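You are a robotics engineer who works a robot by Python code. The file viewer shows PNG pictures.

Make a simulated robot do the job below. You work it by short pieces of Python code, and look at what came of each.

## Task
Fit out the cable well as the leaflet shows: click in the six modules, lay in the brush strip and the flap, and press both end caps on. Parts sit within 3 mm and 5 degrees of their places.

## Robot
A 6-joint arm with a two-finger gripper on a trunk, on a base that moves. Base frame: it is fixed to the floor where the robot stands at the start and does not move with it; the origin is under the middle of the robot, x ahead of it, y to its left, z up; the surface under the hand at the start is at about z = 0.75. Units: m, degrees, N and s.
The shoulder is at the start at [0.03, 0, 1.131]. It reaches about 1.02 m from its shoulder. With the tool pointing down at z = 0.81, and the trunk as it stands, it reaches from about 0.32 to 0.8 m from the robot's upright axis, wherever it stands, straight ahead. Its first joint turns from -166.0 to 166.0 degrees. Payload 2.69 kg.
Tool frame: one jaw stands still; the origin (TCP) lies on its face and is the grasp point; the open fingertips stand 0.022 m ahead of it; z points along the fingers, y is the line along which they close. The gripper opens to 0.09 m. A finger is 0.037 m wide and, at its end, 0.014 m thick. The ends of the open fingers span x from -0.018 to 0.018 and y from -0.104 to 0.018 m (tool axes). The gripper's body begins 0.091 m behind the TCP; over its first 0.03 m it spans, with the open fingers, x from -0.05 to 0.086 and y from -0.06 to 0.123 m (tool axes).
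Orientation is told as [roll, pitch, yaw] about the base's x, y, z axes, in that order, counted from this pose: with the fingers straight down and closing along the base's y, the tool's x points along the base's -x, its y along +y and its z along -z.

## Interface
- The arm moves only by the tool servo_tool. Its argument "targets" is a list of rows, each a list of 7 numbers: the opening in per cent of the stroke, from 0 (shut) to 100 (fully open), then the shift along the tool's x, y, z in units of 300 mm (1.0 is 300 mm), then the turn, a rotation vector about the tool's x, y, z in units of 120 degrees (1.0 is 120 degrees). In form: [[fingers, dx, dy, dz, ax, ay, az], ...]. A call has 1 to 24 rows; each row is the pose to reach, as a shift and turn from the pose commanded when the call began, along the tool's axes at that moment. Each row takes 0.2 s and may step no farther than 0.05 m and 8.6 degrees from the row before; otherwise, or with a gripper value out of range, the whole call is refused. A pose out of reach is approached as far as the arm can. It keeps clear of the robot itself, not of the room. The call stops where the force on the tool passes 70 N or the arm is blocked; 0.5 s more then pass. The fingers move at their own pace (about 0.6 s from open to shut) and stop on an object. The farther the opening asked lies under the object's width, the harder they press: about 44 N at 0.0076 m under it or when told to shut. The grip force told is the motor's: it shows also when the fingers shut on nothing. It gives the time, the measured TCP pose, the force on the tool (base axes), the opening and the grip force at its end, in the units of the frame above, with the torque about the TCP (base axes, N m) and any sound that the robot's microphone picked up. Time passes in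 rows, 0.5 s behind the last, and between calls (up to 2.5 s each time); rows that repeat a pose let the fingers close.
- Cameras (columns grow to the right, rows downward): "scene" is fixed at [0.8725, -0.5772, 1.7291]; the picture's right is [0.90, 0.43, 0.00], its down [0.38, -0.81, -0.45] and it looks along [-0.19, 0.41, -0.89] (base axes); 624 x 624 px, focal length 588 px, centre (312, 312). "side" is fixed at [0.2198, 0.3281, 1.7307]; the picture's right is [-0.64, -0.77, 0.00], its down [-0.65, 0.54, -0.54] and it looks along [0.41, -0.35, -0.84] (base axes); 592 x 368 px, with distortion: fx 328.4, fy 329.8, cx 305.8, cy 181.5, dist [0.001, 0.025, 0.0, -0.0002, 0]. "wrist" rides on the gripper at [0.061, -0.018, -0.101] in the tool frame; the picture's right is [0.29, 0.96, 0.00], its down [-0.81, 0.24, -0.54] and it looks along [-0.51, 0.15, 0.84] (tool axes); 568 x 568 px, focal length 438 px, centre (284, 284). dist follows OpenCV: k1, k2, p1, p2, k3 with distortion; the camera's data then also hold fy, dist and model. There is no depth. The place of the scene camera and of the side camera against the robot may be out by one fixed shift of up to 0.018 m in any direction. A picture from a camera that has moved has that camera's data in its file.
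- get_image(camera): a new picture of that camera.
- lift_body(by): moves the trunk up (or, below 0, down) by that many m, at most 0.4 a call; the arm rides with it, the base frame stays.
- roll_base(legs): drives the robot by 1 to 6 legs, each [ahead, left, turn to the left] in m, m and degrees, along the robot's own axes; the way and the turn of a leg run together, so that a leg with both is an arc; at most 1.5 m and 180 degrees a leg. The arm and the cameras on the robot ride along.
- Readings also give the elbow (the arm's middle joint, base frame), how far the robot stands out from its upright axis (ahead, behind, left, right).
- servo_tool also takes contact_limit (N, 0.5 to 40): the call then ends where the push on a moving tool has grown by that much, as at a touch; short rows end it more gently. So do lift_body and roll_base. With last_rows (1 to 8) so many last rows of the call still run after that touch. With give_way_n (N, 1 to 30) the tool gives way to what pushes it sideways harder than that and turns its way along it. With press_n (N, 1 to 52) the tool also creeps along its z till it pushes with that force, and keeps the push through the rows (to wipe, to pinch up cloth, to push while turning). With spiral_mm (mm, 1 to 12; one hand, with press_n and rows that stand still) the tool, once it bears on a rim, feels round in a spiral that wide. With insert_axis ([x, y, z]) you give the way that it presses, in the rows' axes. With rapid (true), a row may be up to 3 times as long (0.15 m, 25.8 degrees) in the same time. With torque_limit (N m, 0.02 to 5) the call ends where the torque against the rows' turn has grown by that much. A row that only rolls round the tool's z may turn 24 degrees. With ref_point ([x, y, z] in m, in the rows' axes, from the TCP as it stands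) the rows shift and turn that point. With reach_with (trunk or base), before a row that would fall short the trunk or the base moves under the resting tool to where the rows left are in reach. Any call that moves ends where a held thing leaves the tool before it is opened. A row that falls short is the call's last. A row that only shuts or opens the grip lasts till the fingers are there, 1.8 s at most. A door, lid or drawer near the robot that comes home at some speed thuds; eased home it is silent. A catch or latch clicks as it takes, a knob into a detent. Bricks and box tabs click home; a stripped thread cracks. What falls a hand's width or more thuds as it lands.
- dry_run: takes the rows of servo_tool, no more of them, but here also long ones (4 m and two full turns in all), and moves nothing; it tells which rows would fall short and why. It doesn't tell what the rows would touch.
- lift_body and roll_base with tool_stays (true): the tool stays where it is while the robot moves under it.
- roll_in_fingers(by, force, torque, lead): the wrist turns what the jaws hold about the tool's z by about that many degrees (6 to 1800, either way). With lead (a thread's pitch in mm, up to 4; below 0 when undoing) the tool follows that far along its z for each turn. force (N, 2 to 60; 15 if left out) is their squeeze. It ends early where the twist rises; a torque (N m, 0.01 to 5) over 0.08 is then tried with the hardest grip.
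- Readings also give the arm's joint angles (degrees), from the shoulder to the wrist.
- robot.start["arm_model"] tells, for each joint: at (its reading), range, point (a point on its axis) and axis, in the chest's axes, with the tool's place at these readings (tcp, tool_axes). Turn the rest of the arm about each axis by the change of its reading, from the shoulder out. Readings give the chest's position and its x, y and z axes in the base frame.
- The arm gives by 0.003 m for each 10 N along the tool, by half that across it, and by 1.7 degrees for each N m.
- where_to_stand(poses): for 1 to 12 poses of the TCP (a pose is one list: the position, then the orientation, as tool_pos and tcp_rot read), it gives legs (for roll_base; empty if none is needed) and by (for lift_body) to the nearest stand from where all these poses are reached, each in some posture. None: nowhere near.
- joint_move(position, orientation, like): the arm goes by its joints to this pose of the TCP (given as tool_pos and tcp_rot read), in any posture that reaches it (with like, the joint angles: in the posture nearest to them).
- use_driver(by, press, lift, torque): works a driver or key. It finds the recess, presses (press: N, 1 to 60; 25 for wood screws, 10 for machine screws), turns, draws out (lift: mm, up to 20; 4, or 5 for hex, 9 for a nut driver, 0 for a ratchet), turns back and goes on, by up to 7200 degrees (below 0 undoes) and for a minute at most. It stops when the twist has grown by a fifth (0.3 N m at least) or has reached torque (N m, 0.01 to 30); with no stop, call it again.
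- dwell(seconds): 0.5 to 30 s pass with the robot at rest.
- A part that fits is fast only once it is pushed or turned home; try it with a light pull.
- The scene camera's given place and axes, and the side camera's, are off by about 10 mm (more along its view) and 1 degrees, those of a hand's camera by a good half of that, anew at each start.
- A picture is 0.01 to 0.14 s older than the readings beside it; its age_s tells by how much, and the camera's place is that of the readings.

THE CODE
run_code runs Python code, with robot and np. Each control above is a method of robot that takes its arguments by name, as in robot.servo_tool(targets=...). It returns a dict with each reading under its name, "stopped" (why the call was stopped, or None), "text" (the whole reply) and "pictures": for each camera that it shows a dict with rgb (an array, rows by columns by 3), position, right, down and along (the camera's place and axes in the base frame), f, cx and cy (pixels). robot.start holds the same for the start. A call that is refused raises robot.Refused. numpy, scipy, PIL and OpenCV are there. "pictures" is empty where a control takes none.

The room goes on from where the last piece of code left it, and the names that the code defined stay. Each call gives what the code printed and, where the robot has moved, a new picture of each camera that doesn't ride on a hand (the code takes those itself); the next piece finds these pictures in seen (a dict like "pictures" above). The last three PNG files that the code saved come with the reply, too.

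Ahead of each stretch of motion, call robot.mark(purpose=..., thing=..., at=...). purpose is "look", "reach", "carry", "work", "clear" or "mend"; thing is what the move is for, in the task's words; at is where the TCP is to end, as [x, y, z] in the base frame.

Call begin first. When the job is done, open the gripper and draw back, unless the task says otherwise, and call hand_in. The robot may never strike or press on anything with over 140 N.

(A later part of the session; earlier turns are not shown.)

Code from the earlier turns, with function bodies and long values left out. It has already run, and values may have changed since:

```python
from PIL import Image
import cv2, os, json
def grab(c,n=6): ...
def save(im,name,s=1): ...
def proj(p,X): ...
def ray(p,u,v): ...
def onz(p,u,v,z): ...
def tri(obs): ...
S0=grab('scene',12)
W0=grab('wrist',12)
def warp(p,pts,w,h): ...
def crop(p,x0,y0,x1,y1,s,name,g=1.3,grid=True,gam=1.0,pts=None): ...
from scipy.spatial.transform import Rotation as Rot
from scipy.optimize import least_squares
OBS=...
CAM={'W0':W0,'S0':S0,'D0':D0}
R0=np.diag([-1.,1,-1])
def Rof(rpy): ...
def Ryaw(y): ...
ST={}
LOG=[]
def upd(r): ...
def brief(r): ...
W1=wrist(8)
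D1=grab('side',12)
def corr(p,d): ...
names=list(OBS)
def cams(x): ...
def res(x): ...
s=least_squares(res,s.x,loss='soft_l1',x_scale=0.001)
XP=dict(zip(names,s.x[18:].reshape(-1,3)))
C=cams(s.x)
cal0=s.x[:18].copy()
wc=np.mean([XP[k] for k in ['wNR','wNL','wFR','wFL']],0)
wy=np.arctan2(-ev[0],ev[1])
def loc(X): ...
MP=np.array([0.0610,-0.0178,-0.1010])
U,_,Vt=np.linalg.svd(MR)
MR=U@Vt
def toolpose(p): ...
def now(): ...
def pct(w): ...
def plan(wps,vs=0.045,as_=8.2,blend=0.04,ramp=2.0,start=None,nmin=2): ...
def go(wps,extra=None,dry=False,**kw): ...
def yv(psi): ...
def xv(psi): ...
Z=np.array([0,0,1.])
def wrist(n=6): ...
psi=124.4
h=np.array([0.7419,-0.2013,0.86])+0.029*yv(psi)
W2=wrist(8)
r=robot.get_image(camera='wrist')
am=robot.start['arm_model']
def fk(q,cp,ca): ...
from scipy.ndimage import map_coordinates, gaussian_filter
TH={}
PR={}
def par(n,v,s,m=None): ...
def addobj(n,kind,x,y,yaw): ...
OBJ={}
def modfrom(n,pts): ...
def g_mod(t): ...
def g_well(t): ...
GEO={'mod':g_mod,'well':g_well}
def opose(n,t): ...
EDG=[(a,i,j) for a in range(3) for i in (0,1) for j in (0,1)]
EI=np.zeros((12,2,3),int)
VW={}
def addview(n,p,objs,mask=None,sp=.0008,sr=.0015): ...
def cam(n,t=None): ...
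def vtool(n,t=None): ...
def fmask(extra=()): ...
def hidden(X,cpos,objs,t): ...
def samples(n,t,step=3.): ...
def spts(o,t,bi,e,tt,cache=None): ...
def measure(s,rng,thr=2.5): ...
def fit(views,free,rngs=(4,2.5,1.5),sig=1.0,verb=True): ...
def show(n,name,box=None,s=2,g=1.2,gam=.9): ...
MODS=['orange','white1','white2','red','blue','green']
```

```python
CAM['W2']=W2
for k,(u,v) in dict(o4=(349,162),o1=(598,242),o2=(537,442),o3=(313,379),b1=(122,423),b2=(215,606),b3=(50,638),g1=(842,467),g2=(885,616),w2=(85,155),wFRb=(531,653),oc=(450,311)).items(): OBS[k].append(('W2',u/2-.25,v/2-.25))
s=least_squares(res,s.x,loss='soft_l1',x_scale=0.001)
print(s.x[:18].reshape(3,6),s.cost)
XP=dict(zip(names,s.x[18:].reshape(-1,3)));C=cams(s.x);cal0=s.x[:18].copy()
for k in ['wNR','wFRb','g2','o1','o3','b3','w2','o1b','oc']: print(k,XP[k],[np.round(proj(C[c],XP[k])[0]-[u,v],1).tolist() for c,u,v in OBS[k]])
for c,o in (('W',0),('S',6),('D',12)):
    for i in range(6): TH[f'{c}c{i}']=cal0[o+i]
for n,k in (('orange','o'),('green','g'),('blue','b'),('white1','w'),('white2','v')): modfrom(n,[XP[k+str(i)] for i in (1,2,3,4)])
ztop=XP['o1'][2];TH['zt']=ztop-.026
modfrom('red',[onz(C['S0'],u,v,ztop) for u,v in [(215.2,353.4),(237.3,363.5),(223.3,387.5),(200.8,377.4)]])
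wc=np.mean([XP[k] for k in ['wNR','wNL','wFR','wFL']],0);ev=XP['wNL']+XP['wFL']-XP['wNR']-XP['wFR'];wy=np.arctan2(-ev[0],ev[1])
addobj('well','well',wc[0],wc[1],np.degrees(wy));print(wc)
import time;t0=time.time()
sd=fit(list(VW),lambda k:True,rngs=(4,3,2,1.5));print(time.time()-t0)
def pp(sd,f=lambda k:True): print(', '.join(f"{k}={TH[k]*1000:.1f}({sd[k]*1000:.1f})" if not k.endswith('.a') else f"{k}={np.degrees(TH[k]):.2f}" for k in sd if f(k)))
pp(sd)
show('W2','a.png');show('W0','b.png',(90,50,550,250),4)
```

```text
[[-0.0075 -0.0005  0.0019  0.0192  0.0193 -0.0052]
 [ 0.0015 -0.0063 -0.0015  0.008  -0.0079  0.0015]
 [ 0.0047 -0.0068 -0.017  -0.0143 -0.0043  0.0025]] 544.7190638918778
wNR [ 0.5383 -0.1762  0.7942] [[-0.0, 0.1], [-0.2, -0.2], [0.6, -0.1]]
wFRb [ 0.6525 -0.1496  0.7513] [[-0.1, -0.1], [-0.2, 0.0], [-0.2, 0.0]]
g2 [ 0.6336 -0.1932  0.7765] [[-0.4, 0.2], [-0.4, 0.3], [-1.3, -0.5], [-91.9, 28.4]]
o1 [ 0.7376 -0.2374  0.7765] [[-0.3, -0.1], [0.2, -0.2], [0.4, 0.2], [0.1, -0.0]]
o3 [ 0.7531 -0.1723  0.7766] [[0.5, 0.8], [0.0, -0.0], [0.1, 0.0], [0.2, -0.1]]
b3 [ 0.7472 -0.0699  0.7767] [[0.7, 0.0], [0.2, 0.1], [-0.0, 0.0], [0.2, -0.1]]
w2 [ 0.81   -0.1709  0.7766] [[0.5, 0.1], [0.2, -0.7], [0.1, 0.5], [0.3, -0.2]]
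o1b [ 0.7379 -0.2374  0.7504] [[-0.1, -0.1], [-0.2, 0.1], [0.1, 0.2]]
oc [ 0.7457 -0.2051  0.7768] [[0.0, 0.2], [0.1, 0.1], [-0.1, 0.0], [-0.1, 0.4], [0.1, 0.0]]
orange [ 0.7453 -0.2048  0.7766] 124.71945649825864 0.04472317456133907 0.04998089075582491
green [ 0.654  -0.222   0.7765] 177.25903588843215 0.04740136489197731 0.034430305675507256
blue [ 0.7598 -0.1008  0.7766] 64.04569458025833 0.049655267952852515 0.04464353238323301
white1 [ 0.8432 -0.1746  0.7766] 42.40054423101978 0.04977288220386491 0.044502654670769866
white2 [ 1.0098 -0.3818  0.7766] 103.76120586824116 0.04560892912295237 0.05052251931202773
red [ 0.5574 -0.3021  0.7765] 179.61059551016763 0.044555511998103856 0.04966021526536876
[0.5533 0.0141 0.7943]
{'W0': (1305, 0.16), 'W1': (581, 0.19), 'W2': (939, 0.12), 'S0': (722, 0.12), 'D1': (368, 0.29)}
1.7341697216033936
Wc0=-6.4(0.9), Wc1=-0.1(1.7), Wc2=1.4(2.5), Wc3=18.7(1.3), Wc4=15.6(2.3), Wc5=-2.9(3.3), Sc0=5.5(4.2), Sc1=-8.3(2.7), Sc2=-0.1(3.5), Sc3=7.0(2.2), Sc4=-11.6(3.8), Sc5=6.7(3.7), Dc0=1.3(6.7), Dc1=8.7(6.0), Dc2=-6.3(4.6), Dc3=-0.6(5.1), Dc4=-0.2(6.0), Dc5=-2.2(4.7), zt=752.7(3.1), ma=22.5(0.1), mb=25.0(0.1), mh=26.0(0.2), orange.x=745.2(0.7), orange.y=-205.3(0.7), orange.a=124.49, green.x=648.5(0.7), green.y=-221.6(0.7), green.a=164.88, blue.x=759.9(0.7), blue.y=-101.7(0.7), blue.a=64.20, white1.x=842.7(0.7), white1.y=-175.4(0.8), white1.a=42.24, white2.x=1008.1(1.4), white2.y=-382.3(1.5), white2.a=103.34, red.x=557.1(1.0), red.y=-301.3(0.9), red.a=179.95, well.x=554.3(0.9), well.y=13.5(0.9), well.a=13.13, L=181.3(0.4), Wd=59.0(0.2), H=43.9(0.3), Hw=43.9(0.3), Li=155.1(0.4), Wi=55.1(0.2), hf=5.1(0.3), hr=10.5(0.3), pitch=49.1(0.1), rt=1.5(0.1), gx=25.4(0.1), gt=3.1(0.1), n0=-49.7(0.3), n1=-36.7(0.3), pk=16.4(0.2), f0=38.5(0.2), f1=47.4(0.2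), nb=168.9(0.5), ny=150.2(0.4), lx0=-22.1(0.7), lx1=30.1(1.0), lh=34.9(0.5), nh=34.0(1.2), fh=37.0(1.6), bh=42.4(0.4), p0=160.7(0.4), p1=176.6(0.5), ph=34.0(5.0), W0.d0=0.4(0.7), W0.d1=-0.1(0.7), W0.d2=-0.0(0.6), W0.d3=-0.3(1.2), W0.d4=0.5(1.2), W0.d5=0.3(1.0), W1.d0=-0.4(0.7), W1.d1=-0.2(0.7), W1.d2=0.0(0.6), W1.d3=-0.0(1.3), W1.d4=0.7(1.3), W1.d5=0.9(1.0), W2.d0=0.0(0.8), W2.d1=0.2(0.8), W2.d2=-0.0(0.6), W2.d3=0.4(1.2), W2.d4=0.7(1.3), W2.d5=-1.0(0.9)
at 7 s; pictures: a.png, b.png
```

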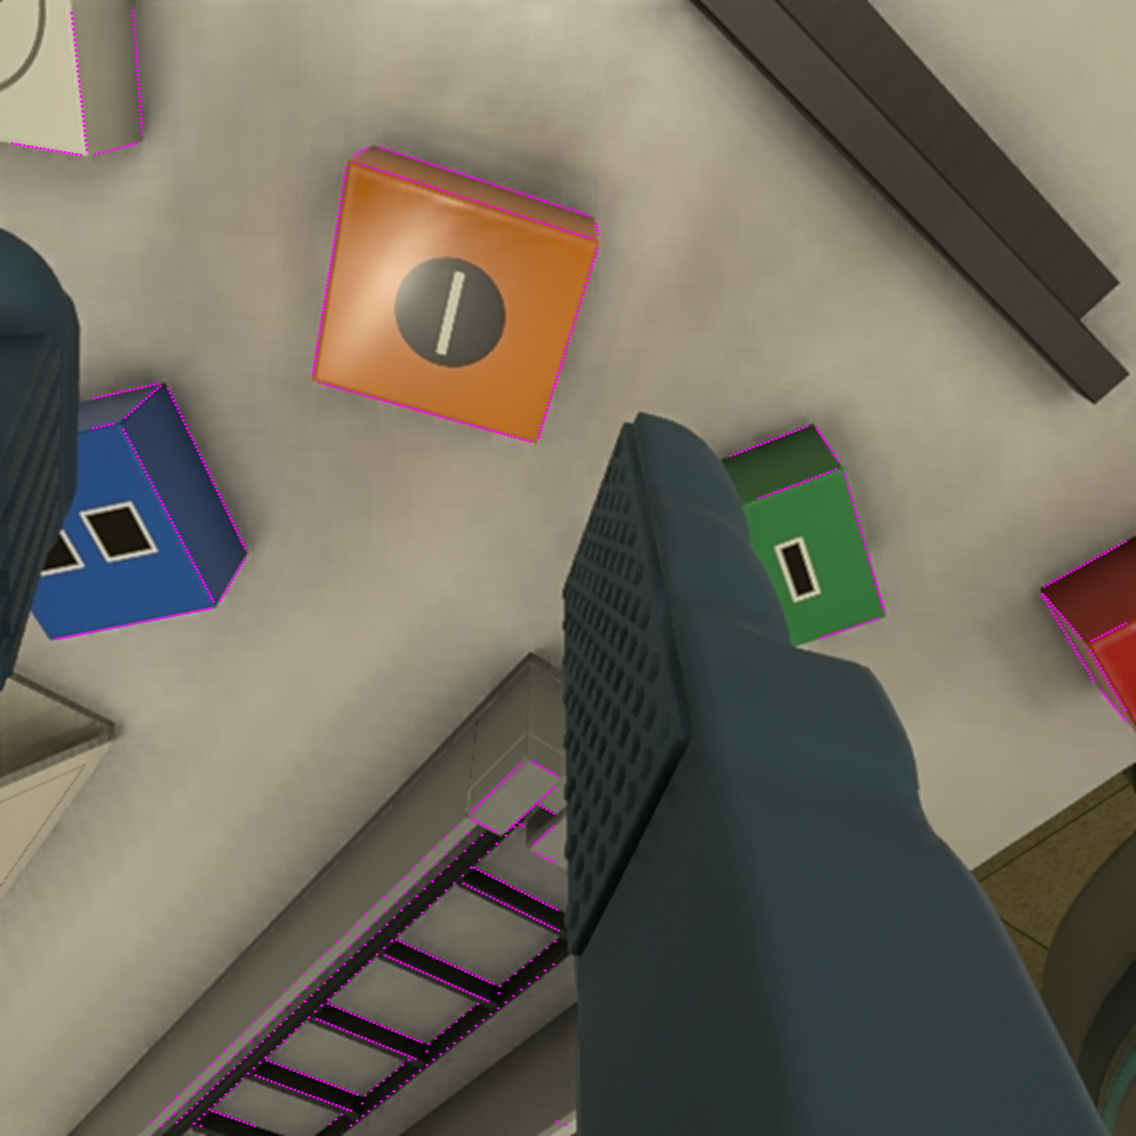

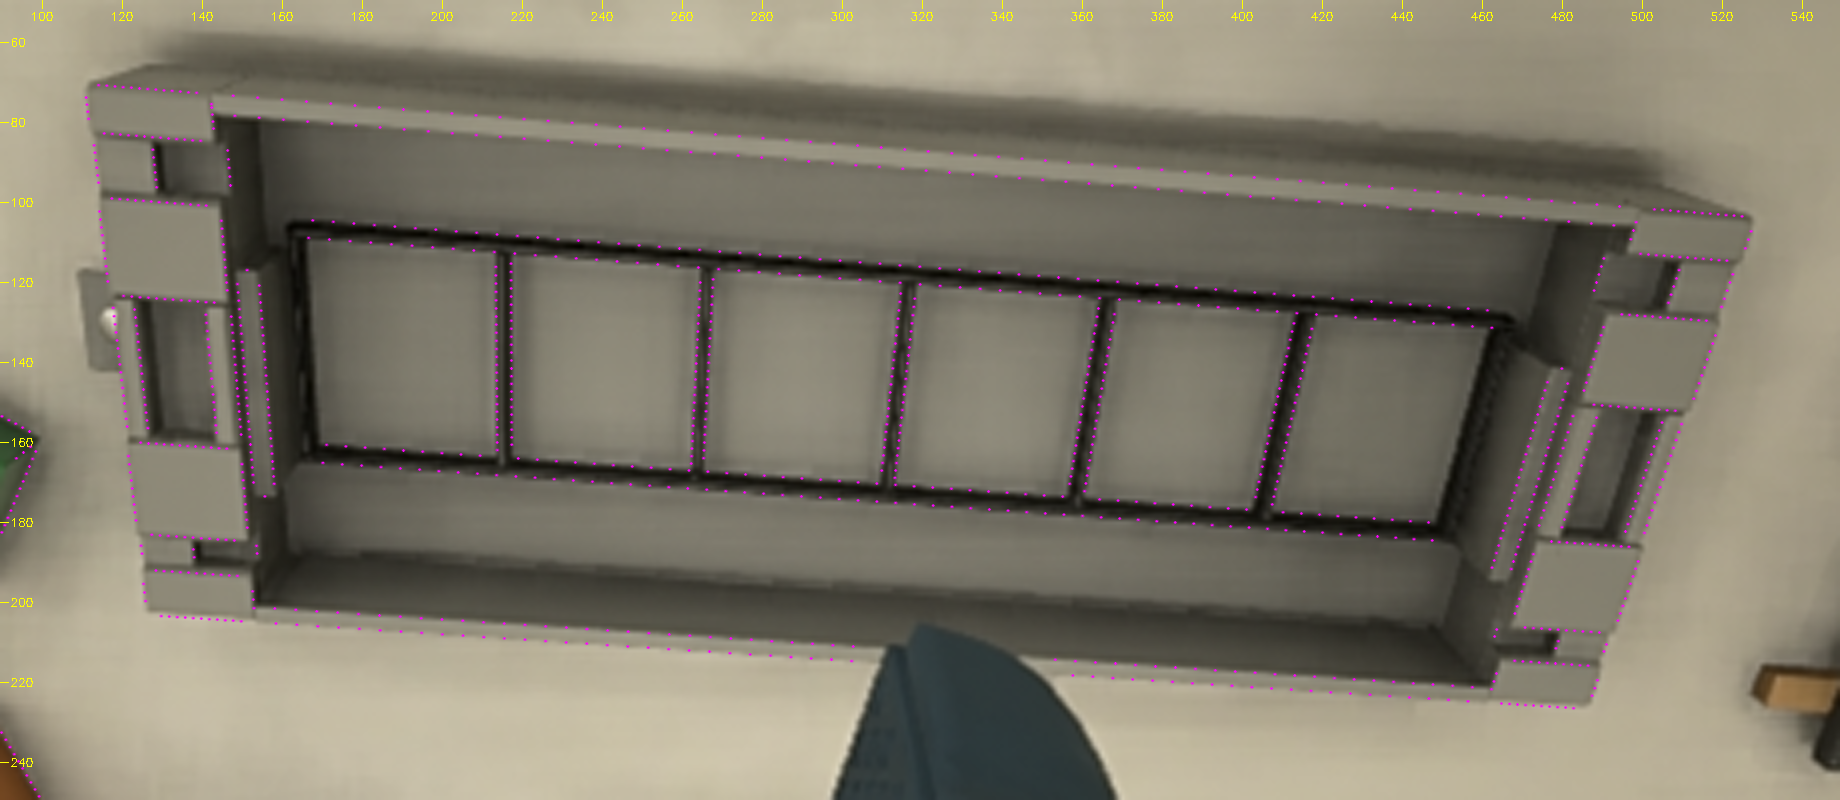

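```python
def camtool():
    p=dict(position=MP.copy(),right=MR[:,0],down=MR[:,1],along=MR[:,2],f=W2['f'],cx=284.,cy=284.)
    return corr(p,np.array([TH[f'Wc{i}'] for i in range(6)]))
ct=camtool();print(ct['position'])
def onp(p,u,v,ax,val):
    d=ray(p,u,v);return p['position']+d*(val-p['position'][ax])/d[ax]
for nm,u,v,x in [('tip near',312,211,.018),('tip far',282,297,-.018),('base near',340,370,.018),('base far',286,474,-.018),('fingertip',319,206.3,.0185)]:
    print(nm,onp(ct,u,v,1,0)*1000,onp(ct,u,v,0,x)*1000)
a=crop(W2,0,100,120,360,4,None,g=1.6,gam=.7);b=crop(W2,260,190,420,490,4,None,g=1.6,gam=.7)
Image.fromarray(np.hstack([a,b[:a.shape[0]]])).save('a.png')
S2=grab('scene',8);D2=grab('side',8)
tp,tR=vtool('W2')
def tpts(L): return np.array(L)@tR.T+tp
pts=tpts([[x,y,z] for x in(-.018,.018) for y in (0,.014,-.068,-.082) for z in (0.022,)]+[[0,0,0]])
a=crop(S2,290,280,410,390,7,None,gam=.8,pts=proj(corr(S2,np.array([TH[f'Sc{i}'] for i in range(6)])),pts))
b=crop(D2,295,85,385,162,10,None,gam=.8,pts=proj(corr(D2,np.array([TH[f'Dc{i}'] for i in range(6)])),pts))
Image.fromarray(np.hstack([a,b])).save('b.png')
```

```text
[ 0.0585 -0.0238 -0.0997]
tip near [15.0777  0.     19.9564] [18.     -1.5992 11.9009]
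tip far [-14.4344   0.      17.3554] [-18.       1.1617  23.0798]
base near [ 15.0415   0.     -47.0964] [ 18.      -1.6177 -50.6799]
base far [-13.7124   0.     -46.479 ] [-18.       1.4109 -43.317 ]
fingertip [19.4425  0.     13.0287] [18.5     0.5734 15.7498]
at 7 s; pictures: a.png, b.png
```

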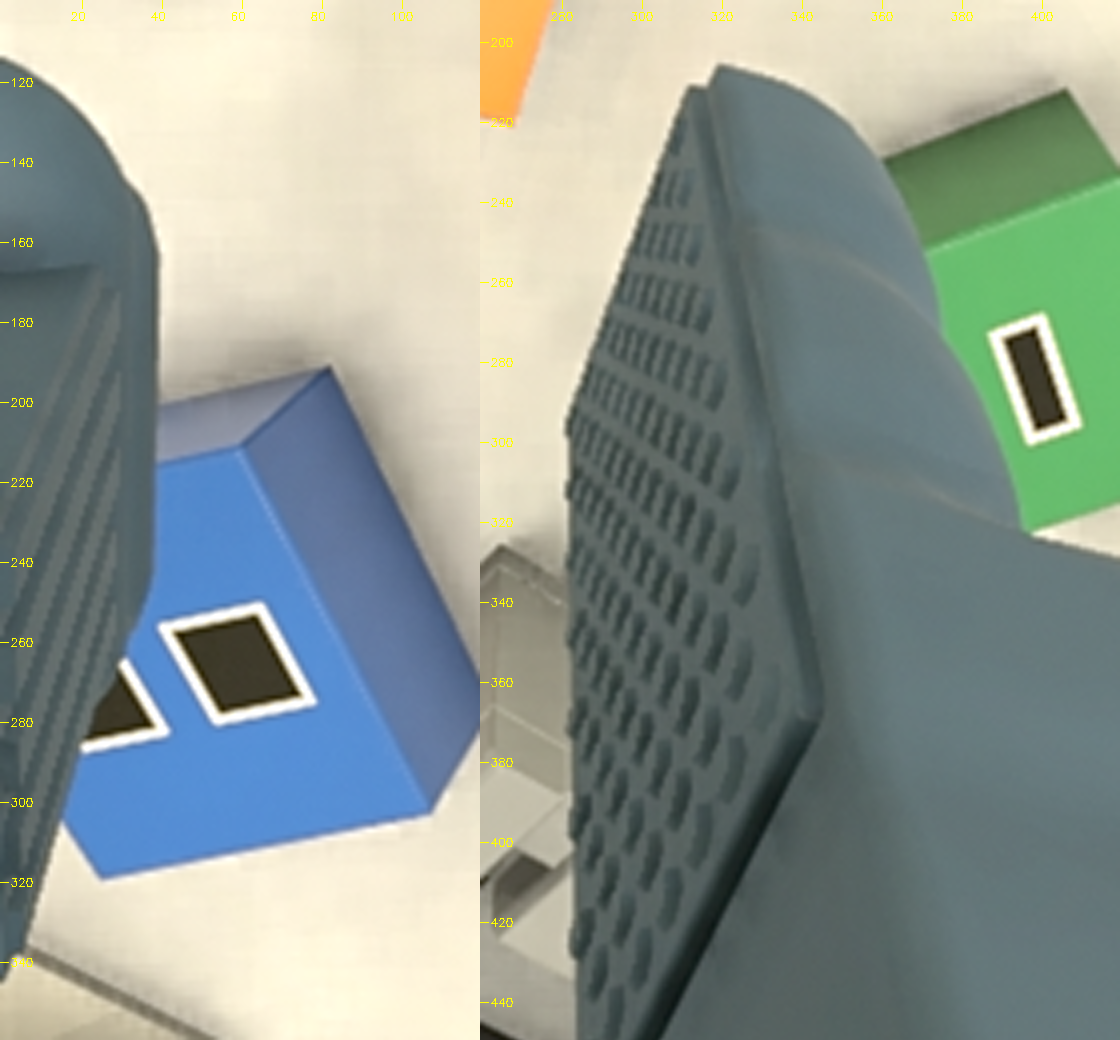

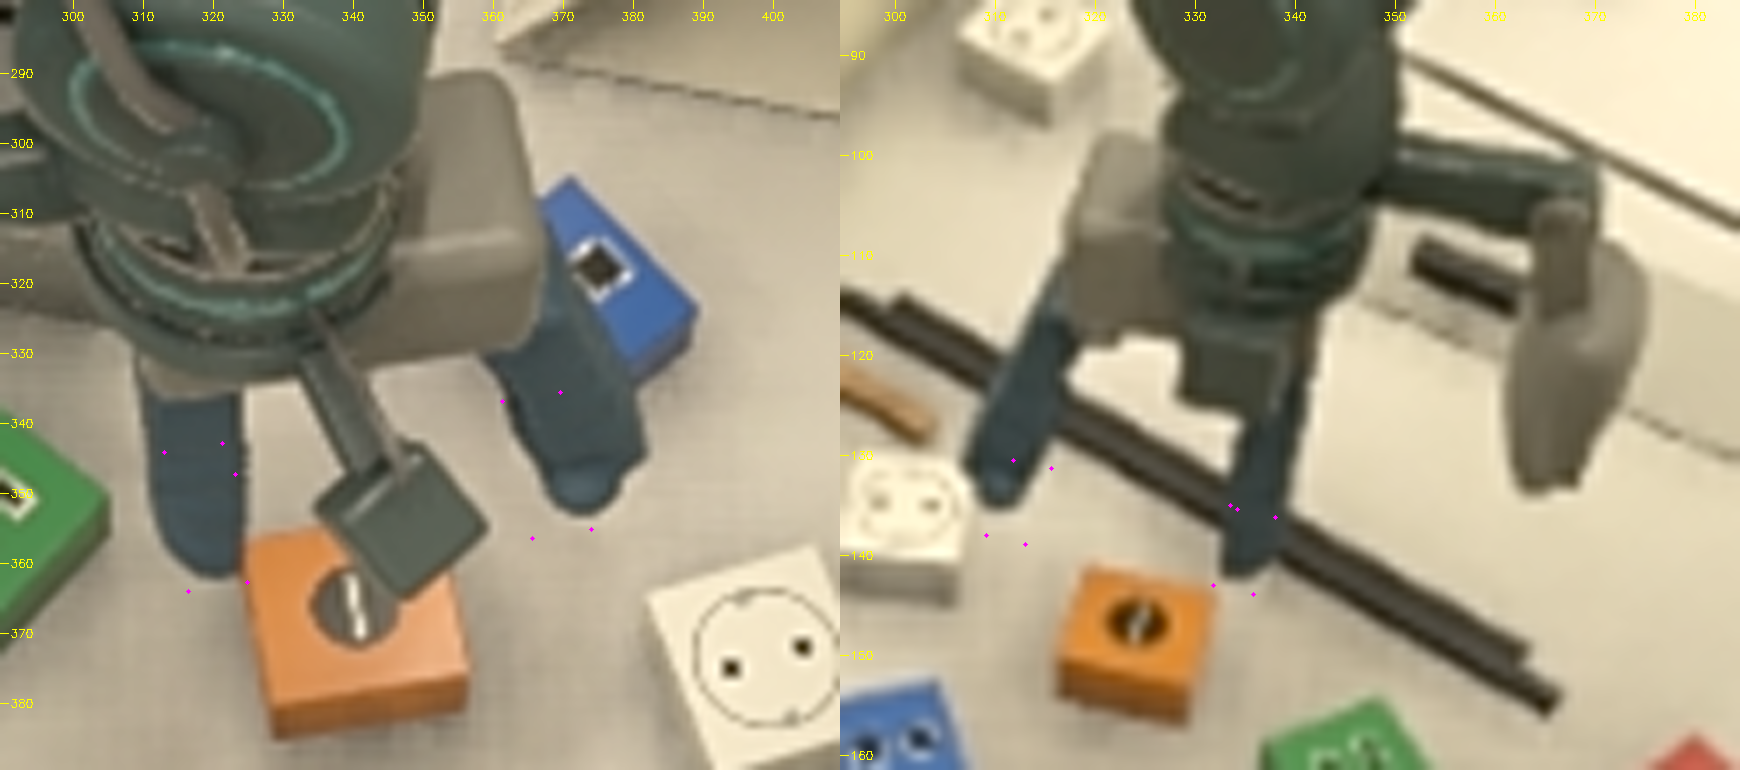

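```python
def grasp_pose(n,psi=None,gap=.002,tip=.0095):
    a=np.degrees(TH[n+'.a'])
    if psi is not None: a=a+180*round((psi-a)/180)
    return np.array([TH[n+'.x'],TH[n+'.y'],TH['zt']+tip+.022])+(0.025+gap)*yv(a),a
g,a=grasp_pose('orange');print(g,a)
robot.mark(purpose='reach',thing='orange module',at=g.tolist())
r=go([(g+.035*Z,Ryaw(a),None),(g,Ryaw(a),None)],vs=.025,blend=.015,extra=[pct(.040),pct(.040)])
W3=wrist(6);print(W3['tp'],Rot.from_matrix(W3['tR']@R0.T).as_euler('xyz',degrees=True));save(W3['rgb']*1.2,'a.png',2)
```

```text
[ 0.7229 -0.2206  0.7842] 124.48984972264381
t 9.2 p [0.7228, -0.2217, 0.7841] rot [0.1, -0.1, 124.8] F [0.3, 0.1, -0.1] T [0.0, 0.04, 0.05] w 0.0485 38.8 | stop: None ['mean force: [0.54, 0.25, 0.28]', "joints allow a turn about the tool's z of: [280.0, -60.0]"]
[ 0.7237 -0.2205  0.783 ] [ -0.0382   0.0533 124.8339]
at 9 s; pictures: scene, side, a.png
```

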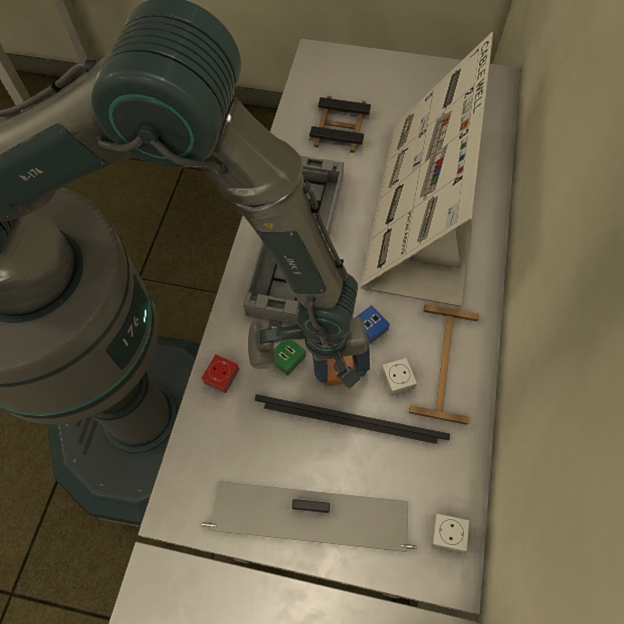

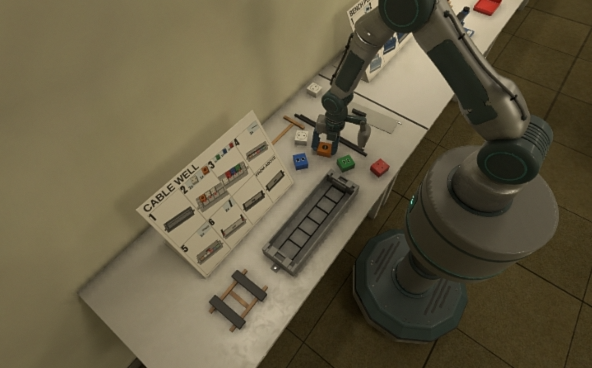

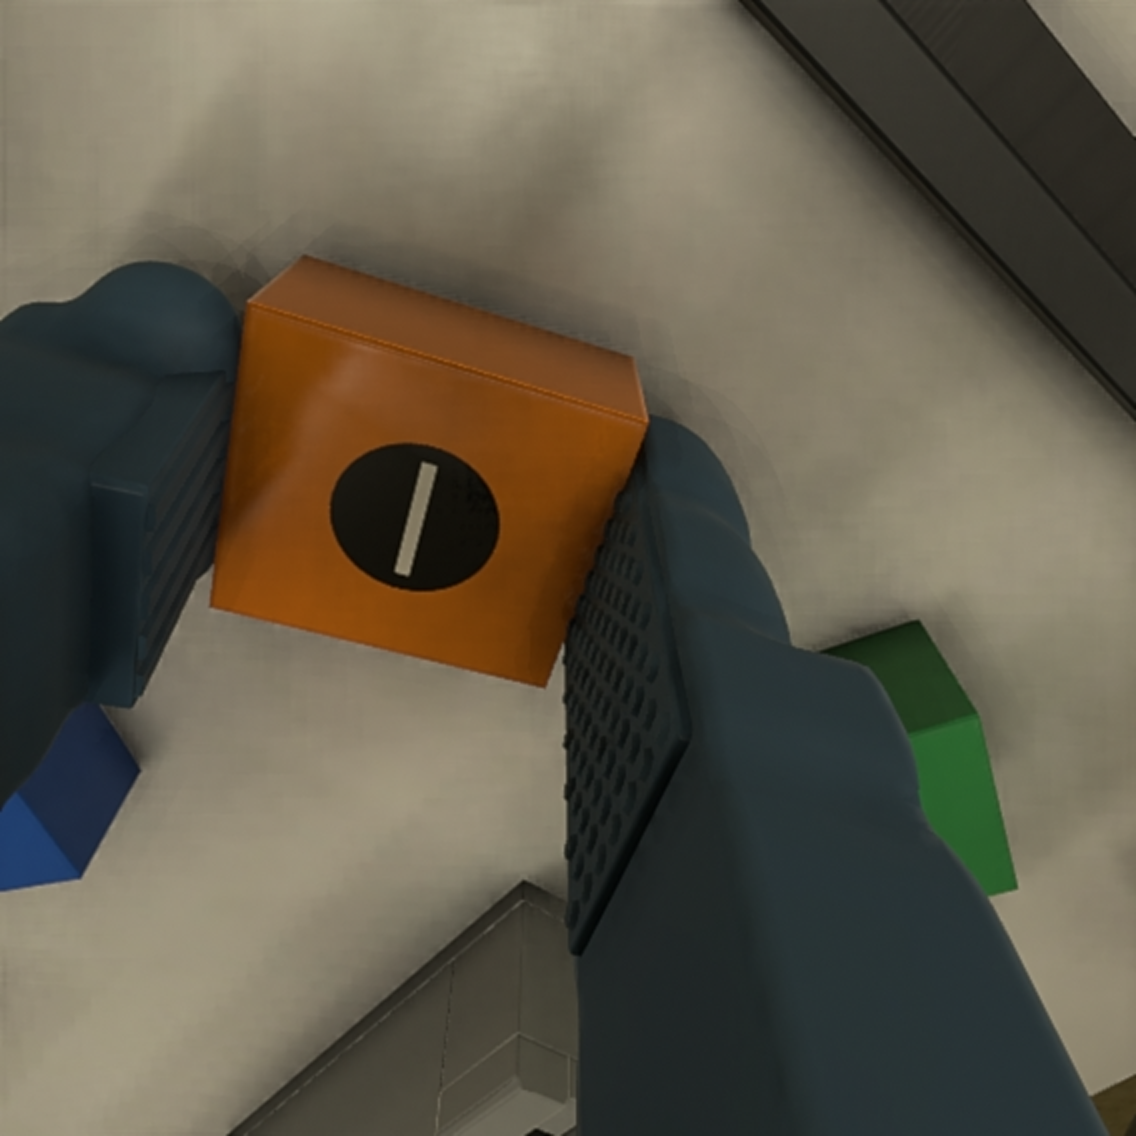

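```python
MV50=[[[0,155],[35,145],[60,128],[90,128],[112,142],[122,160],[118,200],[106,285],[70,355],[45,355],[0,410]]]
def addheld(name,kind,view,p_t,R_t,sp=.003,sr=.05):
    """object given in the tool frame of that view"""
    tp,tR=vtool(view);Pw=tp+tR@p_t;Rw_=tR@R_t
    a=np.arctan2(Rw_[1,0],Rw_[0,0]);rv=Rot.from_matrix(Rot.from_euler('z',-a).as_matrix()@Rw_).as_rotvec()
    OBJ[name]=kind;par(name+'.x',Pw[0],sp);par(name+'.y',Pw[1],sp);par(name+'.z',Pw[2]-TH['zt'],sp);par(name+'.a',a+rv[2],sr);par(name+'.rx',rv[0],sr);par(name+'.ry',rv[1],sr)
def inhand(name,view):
    tp,tR=vtool(view);p,R=opose(name,TH);return tR.T@(p-tp),tR.T@R
def desc(p,R): return np.round(p*1000,2),np.round(np.degrees(Rot.from_matrix(R0.T@R).as_rotvec()),2)
addview('W3',W3,['h3','green','blue','well'],fmask(MV50))
addheld('h3','mod','W3',np.array([0,-.025,.0305]),R0)
sd=fit(['W3'],lambda k:k.startswith(('h3.','W3.')),rngs=(8,4,2))
sd=fit(list(VW),lambda k:True,rngs=(2,1.5));pp(sd,lambda k:k.startswith(('h3','W','zt','well')))
HP,HR=inhand('h3','W3');print(desc(HP,HR))
show('W3','b.png')
def slot(i,h=0.):
    p,R=opose('well',TH);return p+R@np.array([0,(2.5-i)*TH['pitch'],TH['hf']+h]),R@Rot.from_euler('z',90,degrees=True).as_matrix()
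def toolfor(p,R,HP,HR):
    Rt=R@HR.T;return p-Rt@HP,Rt
def rpy(R): return np.round(Rot.from_matrix(R@R0.T).as_euler('xyz',degrees=True),2)
t1,R1=toolfor(*slot(0,.020),HP,HR);print(t1,rpy(R1))
p0,Rs=now()
wps=[(np.r_[p0[:2],0.875],None,None),(np.r_[t1[:2],0.875],R1,None),(t1,R1,None)]
go(wps,dry=True)
```

```text
{'W3': (334, 0.1)}
{'W0': (1303, 0.17), 'W1': (581, 0.19), 'W2': (938, 0.13), 'S0': (723, 0.13), 'D1': (368, 0.28), 'W3': (336, 0.09)}
Wc0=-6.4(0.8), Wc1=-0.0(1.7), Wc2=1.4(2.5), Wc3=18.6(1.2), Wc4=16.0(2.2), Wc5=-2.4(3.3), zt=752.5(3.0), well.x=554.3(0.8), well.y=13.9(0.8), well.a=13.13, Wd=59.0(0.1), Wi=55.1(0.1), W0.d0=0.4(0.7), W0.d1=-0.0(0.7), W0.d2=-0.0(0.6), W0.d3=-0.4(1.2), W0.d4=0.4(1.2), W0.d5=0.7(0.9), W1.d0=-0.4(0.7), W1.d1=-0.2(0.7), W1.d2=-0.0(0.6), W1.d3=-0.2(1.3), W1.d4=0.4(1.3), W1.d5=1.1(1.0), W2.d0=0.3(0.6), W2.d1=0.5(0.6), W2.d2=-0.1(0.5), W2.d3=0.8(1.2), W2.d4=0.4(1.2), W2.d5=-0.6(0.9), W3.d0=-0.3(0.6), W3.d1=-0.3(0.6), W3.d2=0.1(0.5), W3.d3=-0.8(1.4), W3.d4=0.5(1.4), W3.d5=-0.9(1.2), h3.x=743.7(0.6), h3.y=-205.9(0.6), h3.z=0.2(0.3), h3.a=124.67, h3.rx=9.6(8.2), h3.ry=-0.9(3.0)
(array([ -0.76, -25.24,  30.45]), array([ 0.54, -0.13, -0.11]))
[0.5018 0.1269 0.808 ] [ -0.54   0.13 103.24]
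14 every row is in reach
at 9 s; pictures: scene, side, b.png
```

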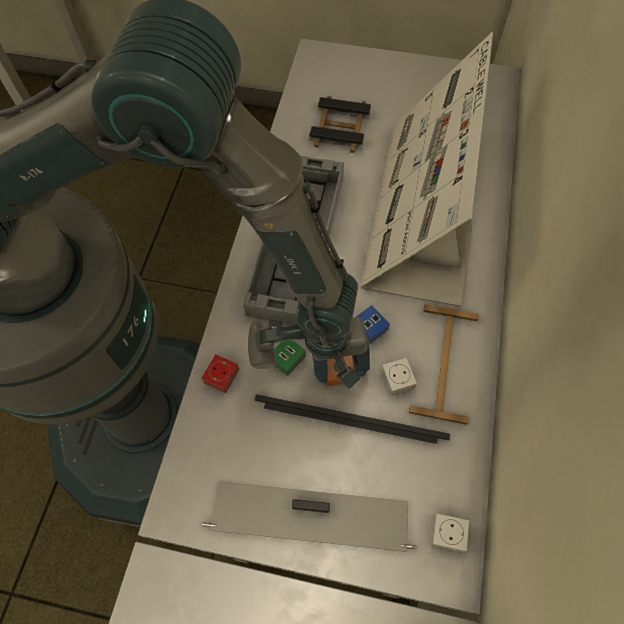

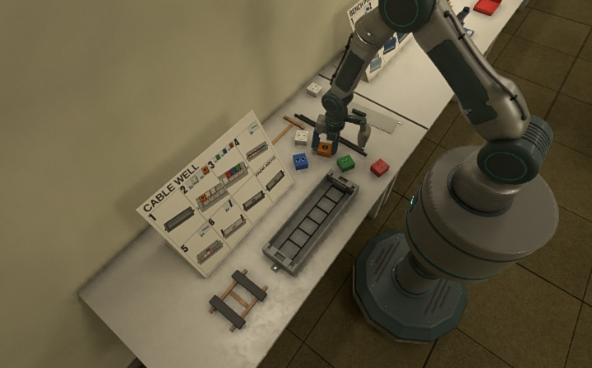

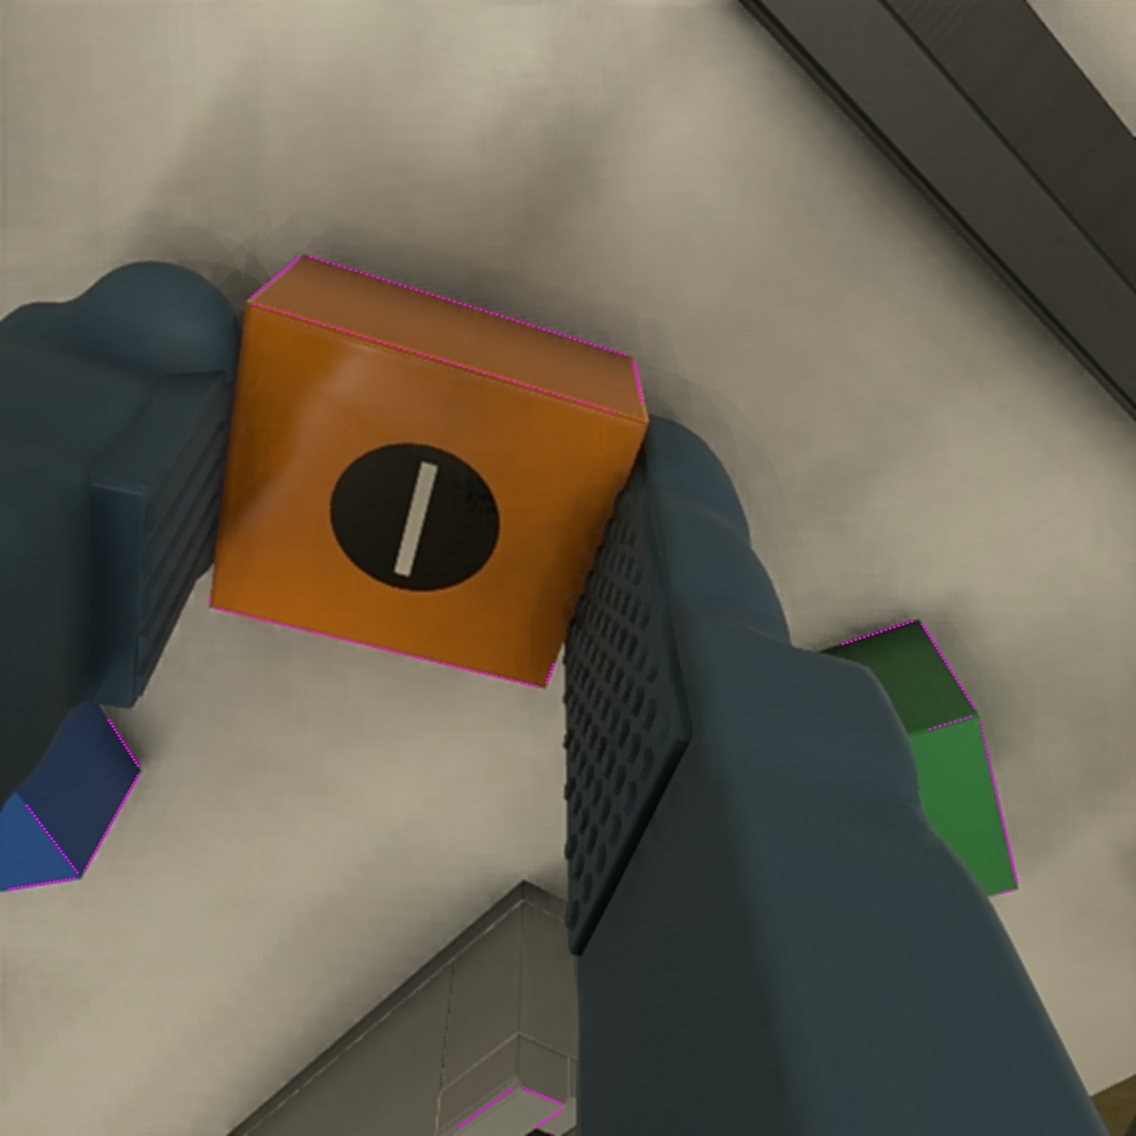

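```python
def go(wps,extra=None,dry=False,start=None,**kw):
    pk={k:kw.pop(k) for k in list(kw) if k in('vs','as_','blend','ramp','nmin')}
    rows,q=plan(wps,start=start,**pk)
    for g in (extra or []): rows.append([float(g)]+rows[-1][1:])
    if dry: print(len(rows),robot.dry_run(targets=rows[:24])['text']);return
    assert len(rows)<=24,len(rows)
    r=upd(robot.servo_tool(targets=rows,**kw));ST['g']=rows[-1][0];brief(r);return r
def level(R):
    a=np.arctan2(R[1,0]-R[0,1],R[0,0]+R[1,1]);return Rot.from_euler('z',a).as_matrix()
HR=R0@level(R0.T@HR)
t1,R1=toolfor(*slot(0,.020),HP,HR);print(t1,rpy(R1))
st=vtool('W3');p0=st[0]
robot.mark(purpose='carry',thing='orange module',at=toolfor(*slot(0),HP,HR)[0].tolist())
r=go([(np.r_[p0[:2],0.875],None,None),(np.r_[t1[:2],0.875],R1,None),(t1,R1,None)],start=st)
W4=wrist(8);print(W4['tp'],rpy(W4['tR']))
addview('W4',W4,['h4','well'],fmask(MV50));addheld('h4','mod','W4',HP,HR,sr=.02)
show('W4','a.png')
```

```text
[0.5021 0.1269 0.8082] [  0.     0.   103.24]
t 12.9 p [0.4993, 0.1287, 0.8086] rot [-0.1, 0.0, 103.2] F [0.4, 0.2, 0.0] T [-0.02, 0.03, 0.03] w 0.0485 39.5 | stop: None ["joints allow a turn about the tool's z of: [210.0, -130.0]"]
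[0.5009 0.1284 0.8098] [ -0.15   0.17 103.09]
at 13 s; pictures: scene, side, a.png
```

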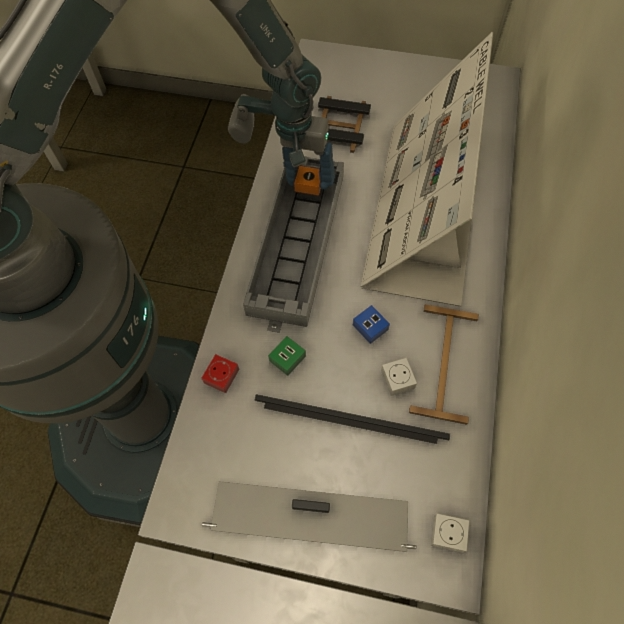

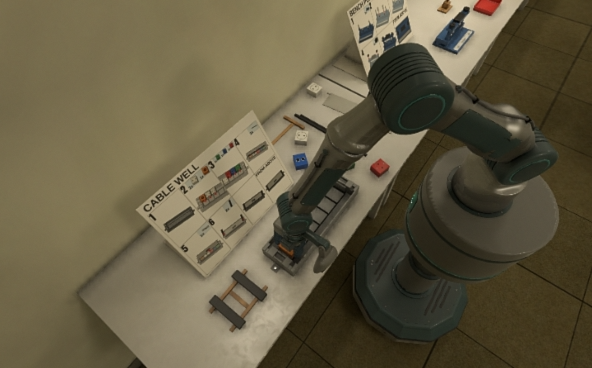

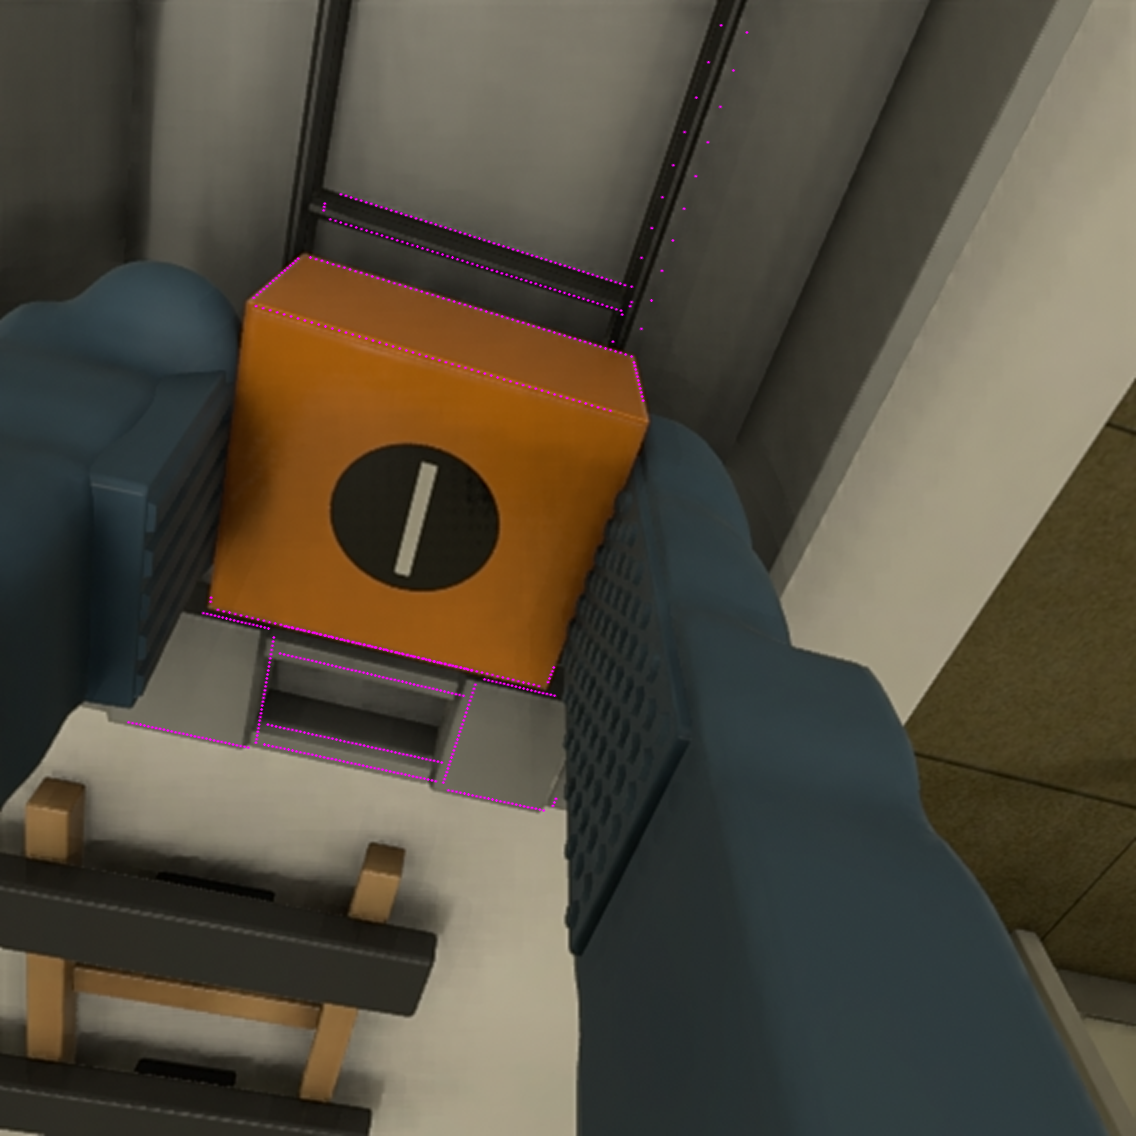

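```python
def samples(n,t,step=3.):
    V=VW[n];q=cam(n,t);out=[];Hh,Ww=V['im'].shape[1:];T=np.linspace(0,1,600)
    for o in V['objs']:
        p0,R=opose(o,t);O=R.T@(q['position']-p0);S=[]
        for bi,(b,f) in enumerate(GEO[OBJ[o]](t)):
            if f=='none': continue
            b=np.array(b)
            for e,(a,i,j) in enumerate(EDG):
                a1,a2=(a+1)%3,(a+2)%3
                f1=(O[a1]>b[2*a1+1]) if i else (O[a1]<b[2*a1]);f2=(O[a2]>b[2*a2+1]) if j else (O[a2]<b[2*a2])
                if not(f1 or f2): continue
                if f=='sil' and f1 and f2: continue
                if f=='sil' and OBJ[o]=='well' and (b[2*a+1]-b[2*a])<.02: continue
                top=a!=2 and EI[e,0,2]==5
                if f.startswith('top') and not top: continue
                if f in('topy','topin') and a!=0: continue
                A=b[EI[e,0]];Bq=b[EI[e,1]]
                if f=='topin' and abs(A[1])>min(abs(b[2]),abs(b[3]))+1e-6: continue
                Wp=(A+(Bq-A)*T[:,None])@R.T+p0
                fr=(Wp-q['position'])@q['along']>0.03
                if fr.sum()<2: continue
                uv=proj(q,Wp[fr]);ins=(uv[:,0]>2)&(uv[:,0]<Ww-3)&(uv[:,1]>2)&(uv[:,1]<Hh-3)
                if ins.sum()<2: continue
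                uv=uv[ins];Ti=T[fr][ins];sl=np.linalg.norm(uv-uv[0],axis=1);l=sl[-1]
                if l<5: continue
                m=min(int(180/step),max(1,int((l-4)/step)));ts=np.interp(2.5+(np.arange(m)+.5)*(l-5)/m,sl,Ti)
                for tt in ts: S.append((bi,e,tt))
        if not S: continue
        S=np.array(S);bi=S[:,0].astype(int);e=S[:,1].astype(int);tt=S[:,2]
        X,Dn=spts(o,t,bi,e,tt);uv=proj(q,X);d=proj(q,X+Dn*1e-3)-uv;d/=np.linalg.norm(d,axis=1)[:,None]
        ok=(uv[:,0]>4)&(uv[:,0]<Ww-5)&(uv[:,1]>4)&(uv[:,1]<Hh-5)
        if V['mask'] is not None and not(o[0]=='h' and OBJ[o]=='mod'): ok&=V['mask'][np.clip(uv[:,1].astype(int),0,Hh-1),np.clip(uv[:,0].astype(int),0,Ww-1)]==0
        ok&=~hidden(X,q['position'],V['objs']+V.get('occ',[]),t)
        if ok.sum(): out.append(dict(v=n,o=o,bi=bi[ok],e=e[ok],t=tt[ok],uv=uv[ok],n=np.stack([-d[ok,1],d[ok,0]],1)))
    return out
sd=fit(['W4'],lambda k:k.startswith(('h4.','W4.')),rngs=(9,6,3,2))
sd=fit(list(VW),lambda k:True,rngs=(2,1.5));pp(sd,lambda k:not k.startswith(tuple(MODS)+('Sc','Dc')))
HP,HR=inhand('h4','W4');print(desc(HP,HR),desc(*inhand('h3','W3')))
def rel(name,i):
    ps,Rs=slot(i);p,R=opose(name,TH);return np.round(Rs.T@(p-ps)*1000,2),np.round(np.degrees(Rot.from_matrix(Rs.T@R).as_rotvec()),2)
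print('module in slot frame',rel('h4',0))
show('W4','a.png');crop(W4,120,50,350,190,7,'b.png',g=1.5,gam=.6)
```

```text
{'W4': (822, 0.23)}
{'W0': (1303, 0.19), 'W1': (637, 0.18), 'W2': (1002, 0.15), 'S0': (736, 0.14), 'D1': (366, 0.27), 'W3': (431, 0.12), 'W4': (820, 0.1)}
Wc0=-5.9(0.6), Wc1=0.2(1.6), Wc2=1.6(2.5), Wc3=18.7(1.1), Wc4=14.4(1.4), Wc5=0.2(1.8), zt=752.7(3.0), ma=22.5(0.0), mb=24.9(0.1), mh=26.2(0.1), well.x=555.0(0.5), well.y=14.3(0.5), well.a=12.93, L=181.2(0.3), Wd=58.9(0.1), H=44.1(0.2), Hw=44.1(0.2), Li=155.0(0.3), Wi=55.1(0.1), hf=5.3(0.2), hr=10.6(0.3), pitch=49.0(0.1), rt=1.7(0.0), gx=25.3(0.1), gt=3.2(0.1), n0=-49.6(0.3), n1=-36.9(0.2), pk=16.6(0.1), f0=38.5(0.2), f1=47.4(0.2), nb=168.8(0.4), ny=150.1(0.3), lx0=-22.1(0.7), lx1=30.1(1.0), lh=35.3(0.5), nh=34.3(1.1), fh=37.2(1.2), bh=42.9(0.2), p0=161.0(0.3), p1=176.4(0.4), ph=34.0(5.0), W0.d0=0.7(0.6), W0.d1=0.1(0.7), W0.d2=0.1(0.5), W0.d3=-0.0(1.2), W0.d4=0.2(1.2), W0.d5=0.4(0.8), W1.d0=-0.6(0.6), W1.d1=-0.4(0.6), W1.d2=-0.1(0.5), W1.d3=-0.5(1.3), W1.d4=0.6(1.2), W1.d5=1.0(0.9), W2.d0=0.4(0.5), W2.d1=0.6(0.5), W2.d2=0.0(0.4), W2.d3=0.9(1.1), W2.d4=0.5(1.2), W2.d5=-0.8(0.8), W3.d0=-0.1(0.5), W3.d1=-0.3(0.5), W3.d2=0.4(0.4), W3.d3=-0.9(1.3), W3.d4=0.6(1.4), W3.d5=-1.0(1.2), h3.x=743.5(0.6), h3.y=-205.9(0.6), h3.z=0.1(0.2), h3.a=124.51, h3.rx=10.2(5.9), h3.ry=-0.4(2.9), W4.d0=-0.3(0.7), W4.d1=-0.1(0.6), W4.d2=-0.5(0.4), W4.d3=-0.1(1.4), W4.d4=-0.4(1.3), W4.d5=0.6(1.0), h4.x=524.7(0.7), h4.y=134.4(0.6), h4.z=27.0(0.3), h4.a=102.79, h4.rx=3.4(5.0), h4.ry=-4.6(3.3)
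(array([ -0.51, -24.79,  29.62]), array([ 0.36, -0.45, -0.33])) (array([ -0.9 , -24.87,  30.55]), array([ 0.57, -0.1 , -0.27]))
module in slot frame (array([ 1.22,  2.65, 21.67]), array([ 0.19, -0.26, -0.14]))
at 13 s; pictures: a.png, b.png
```

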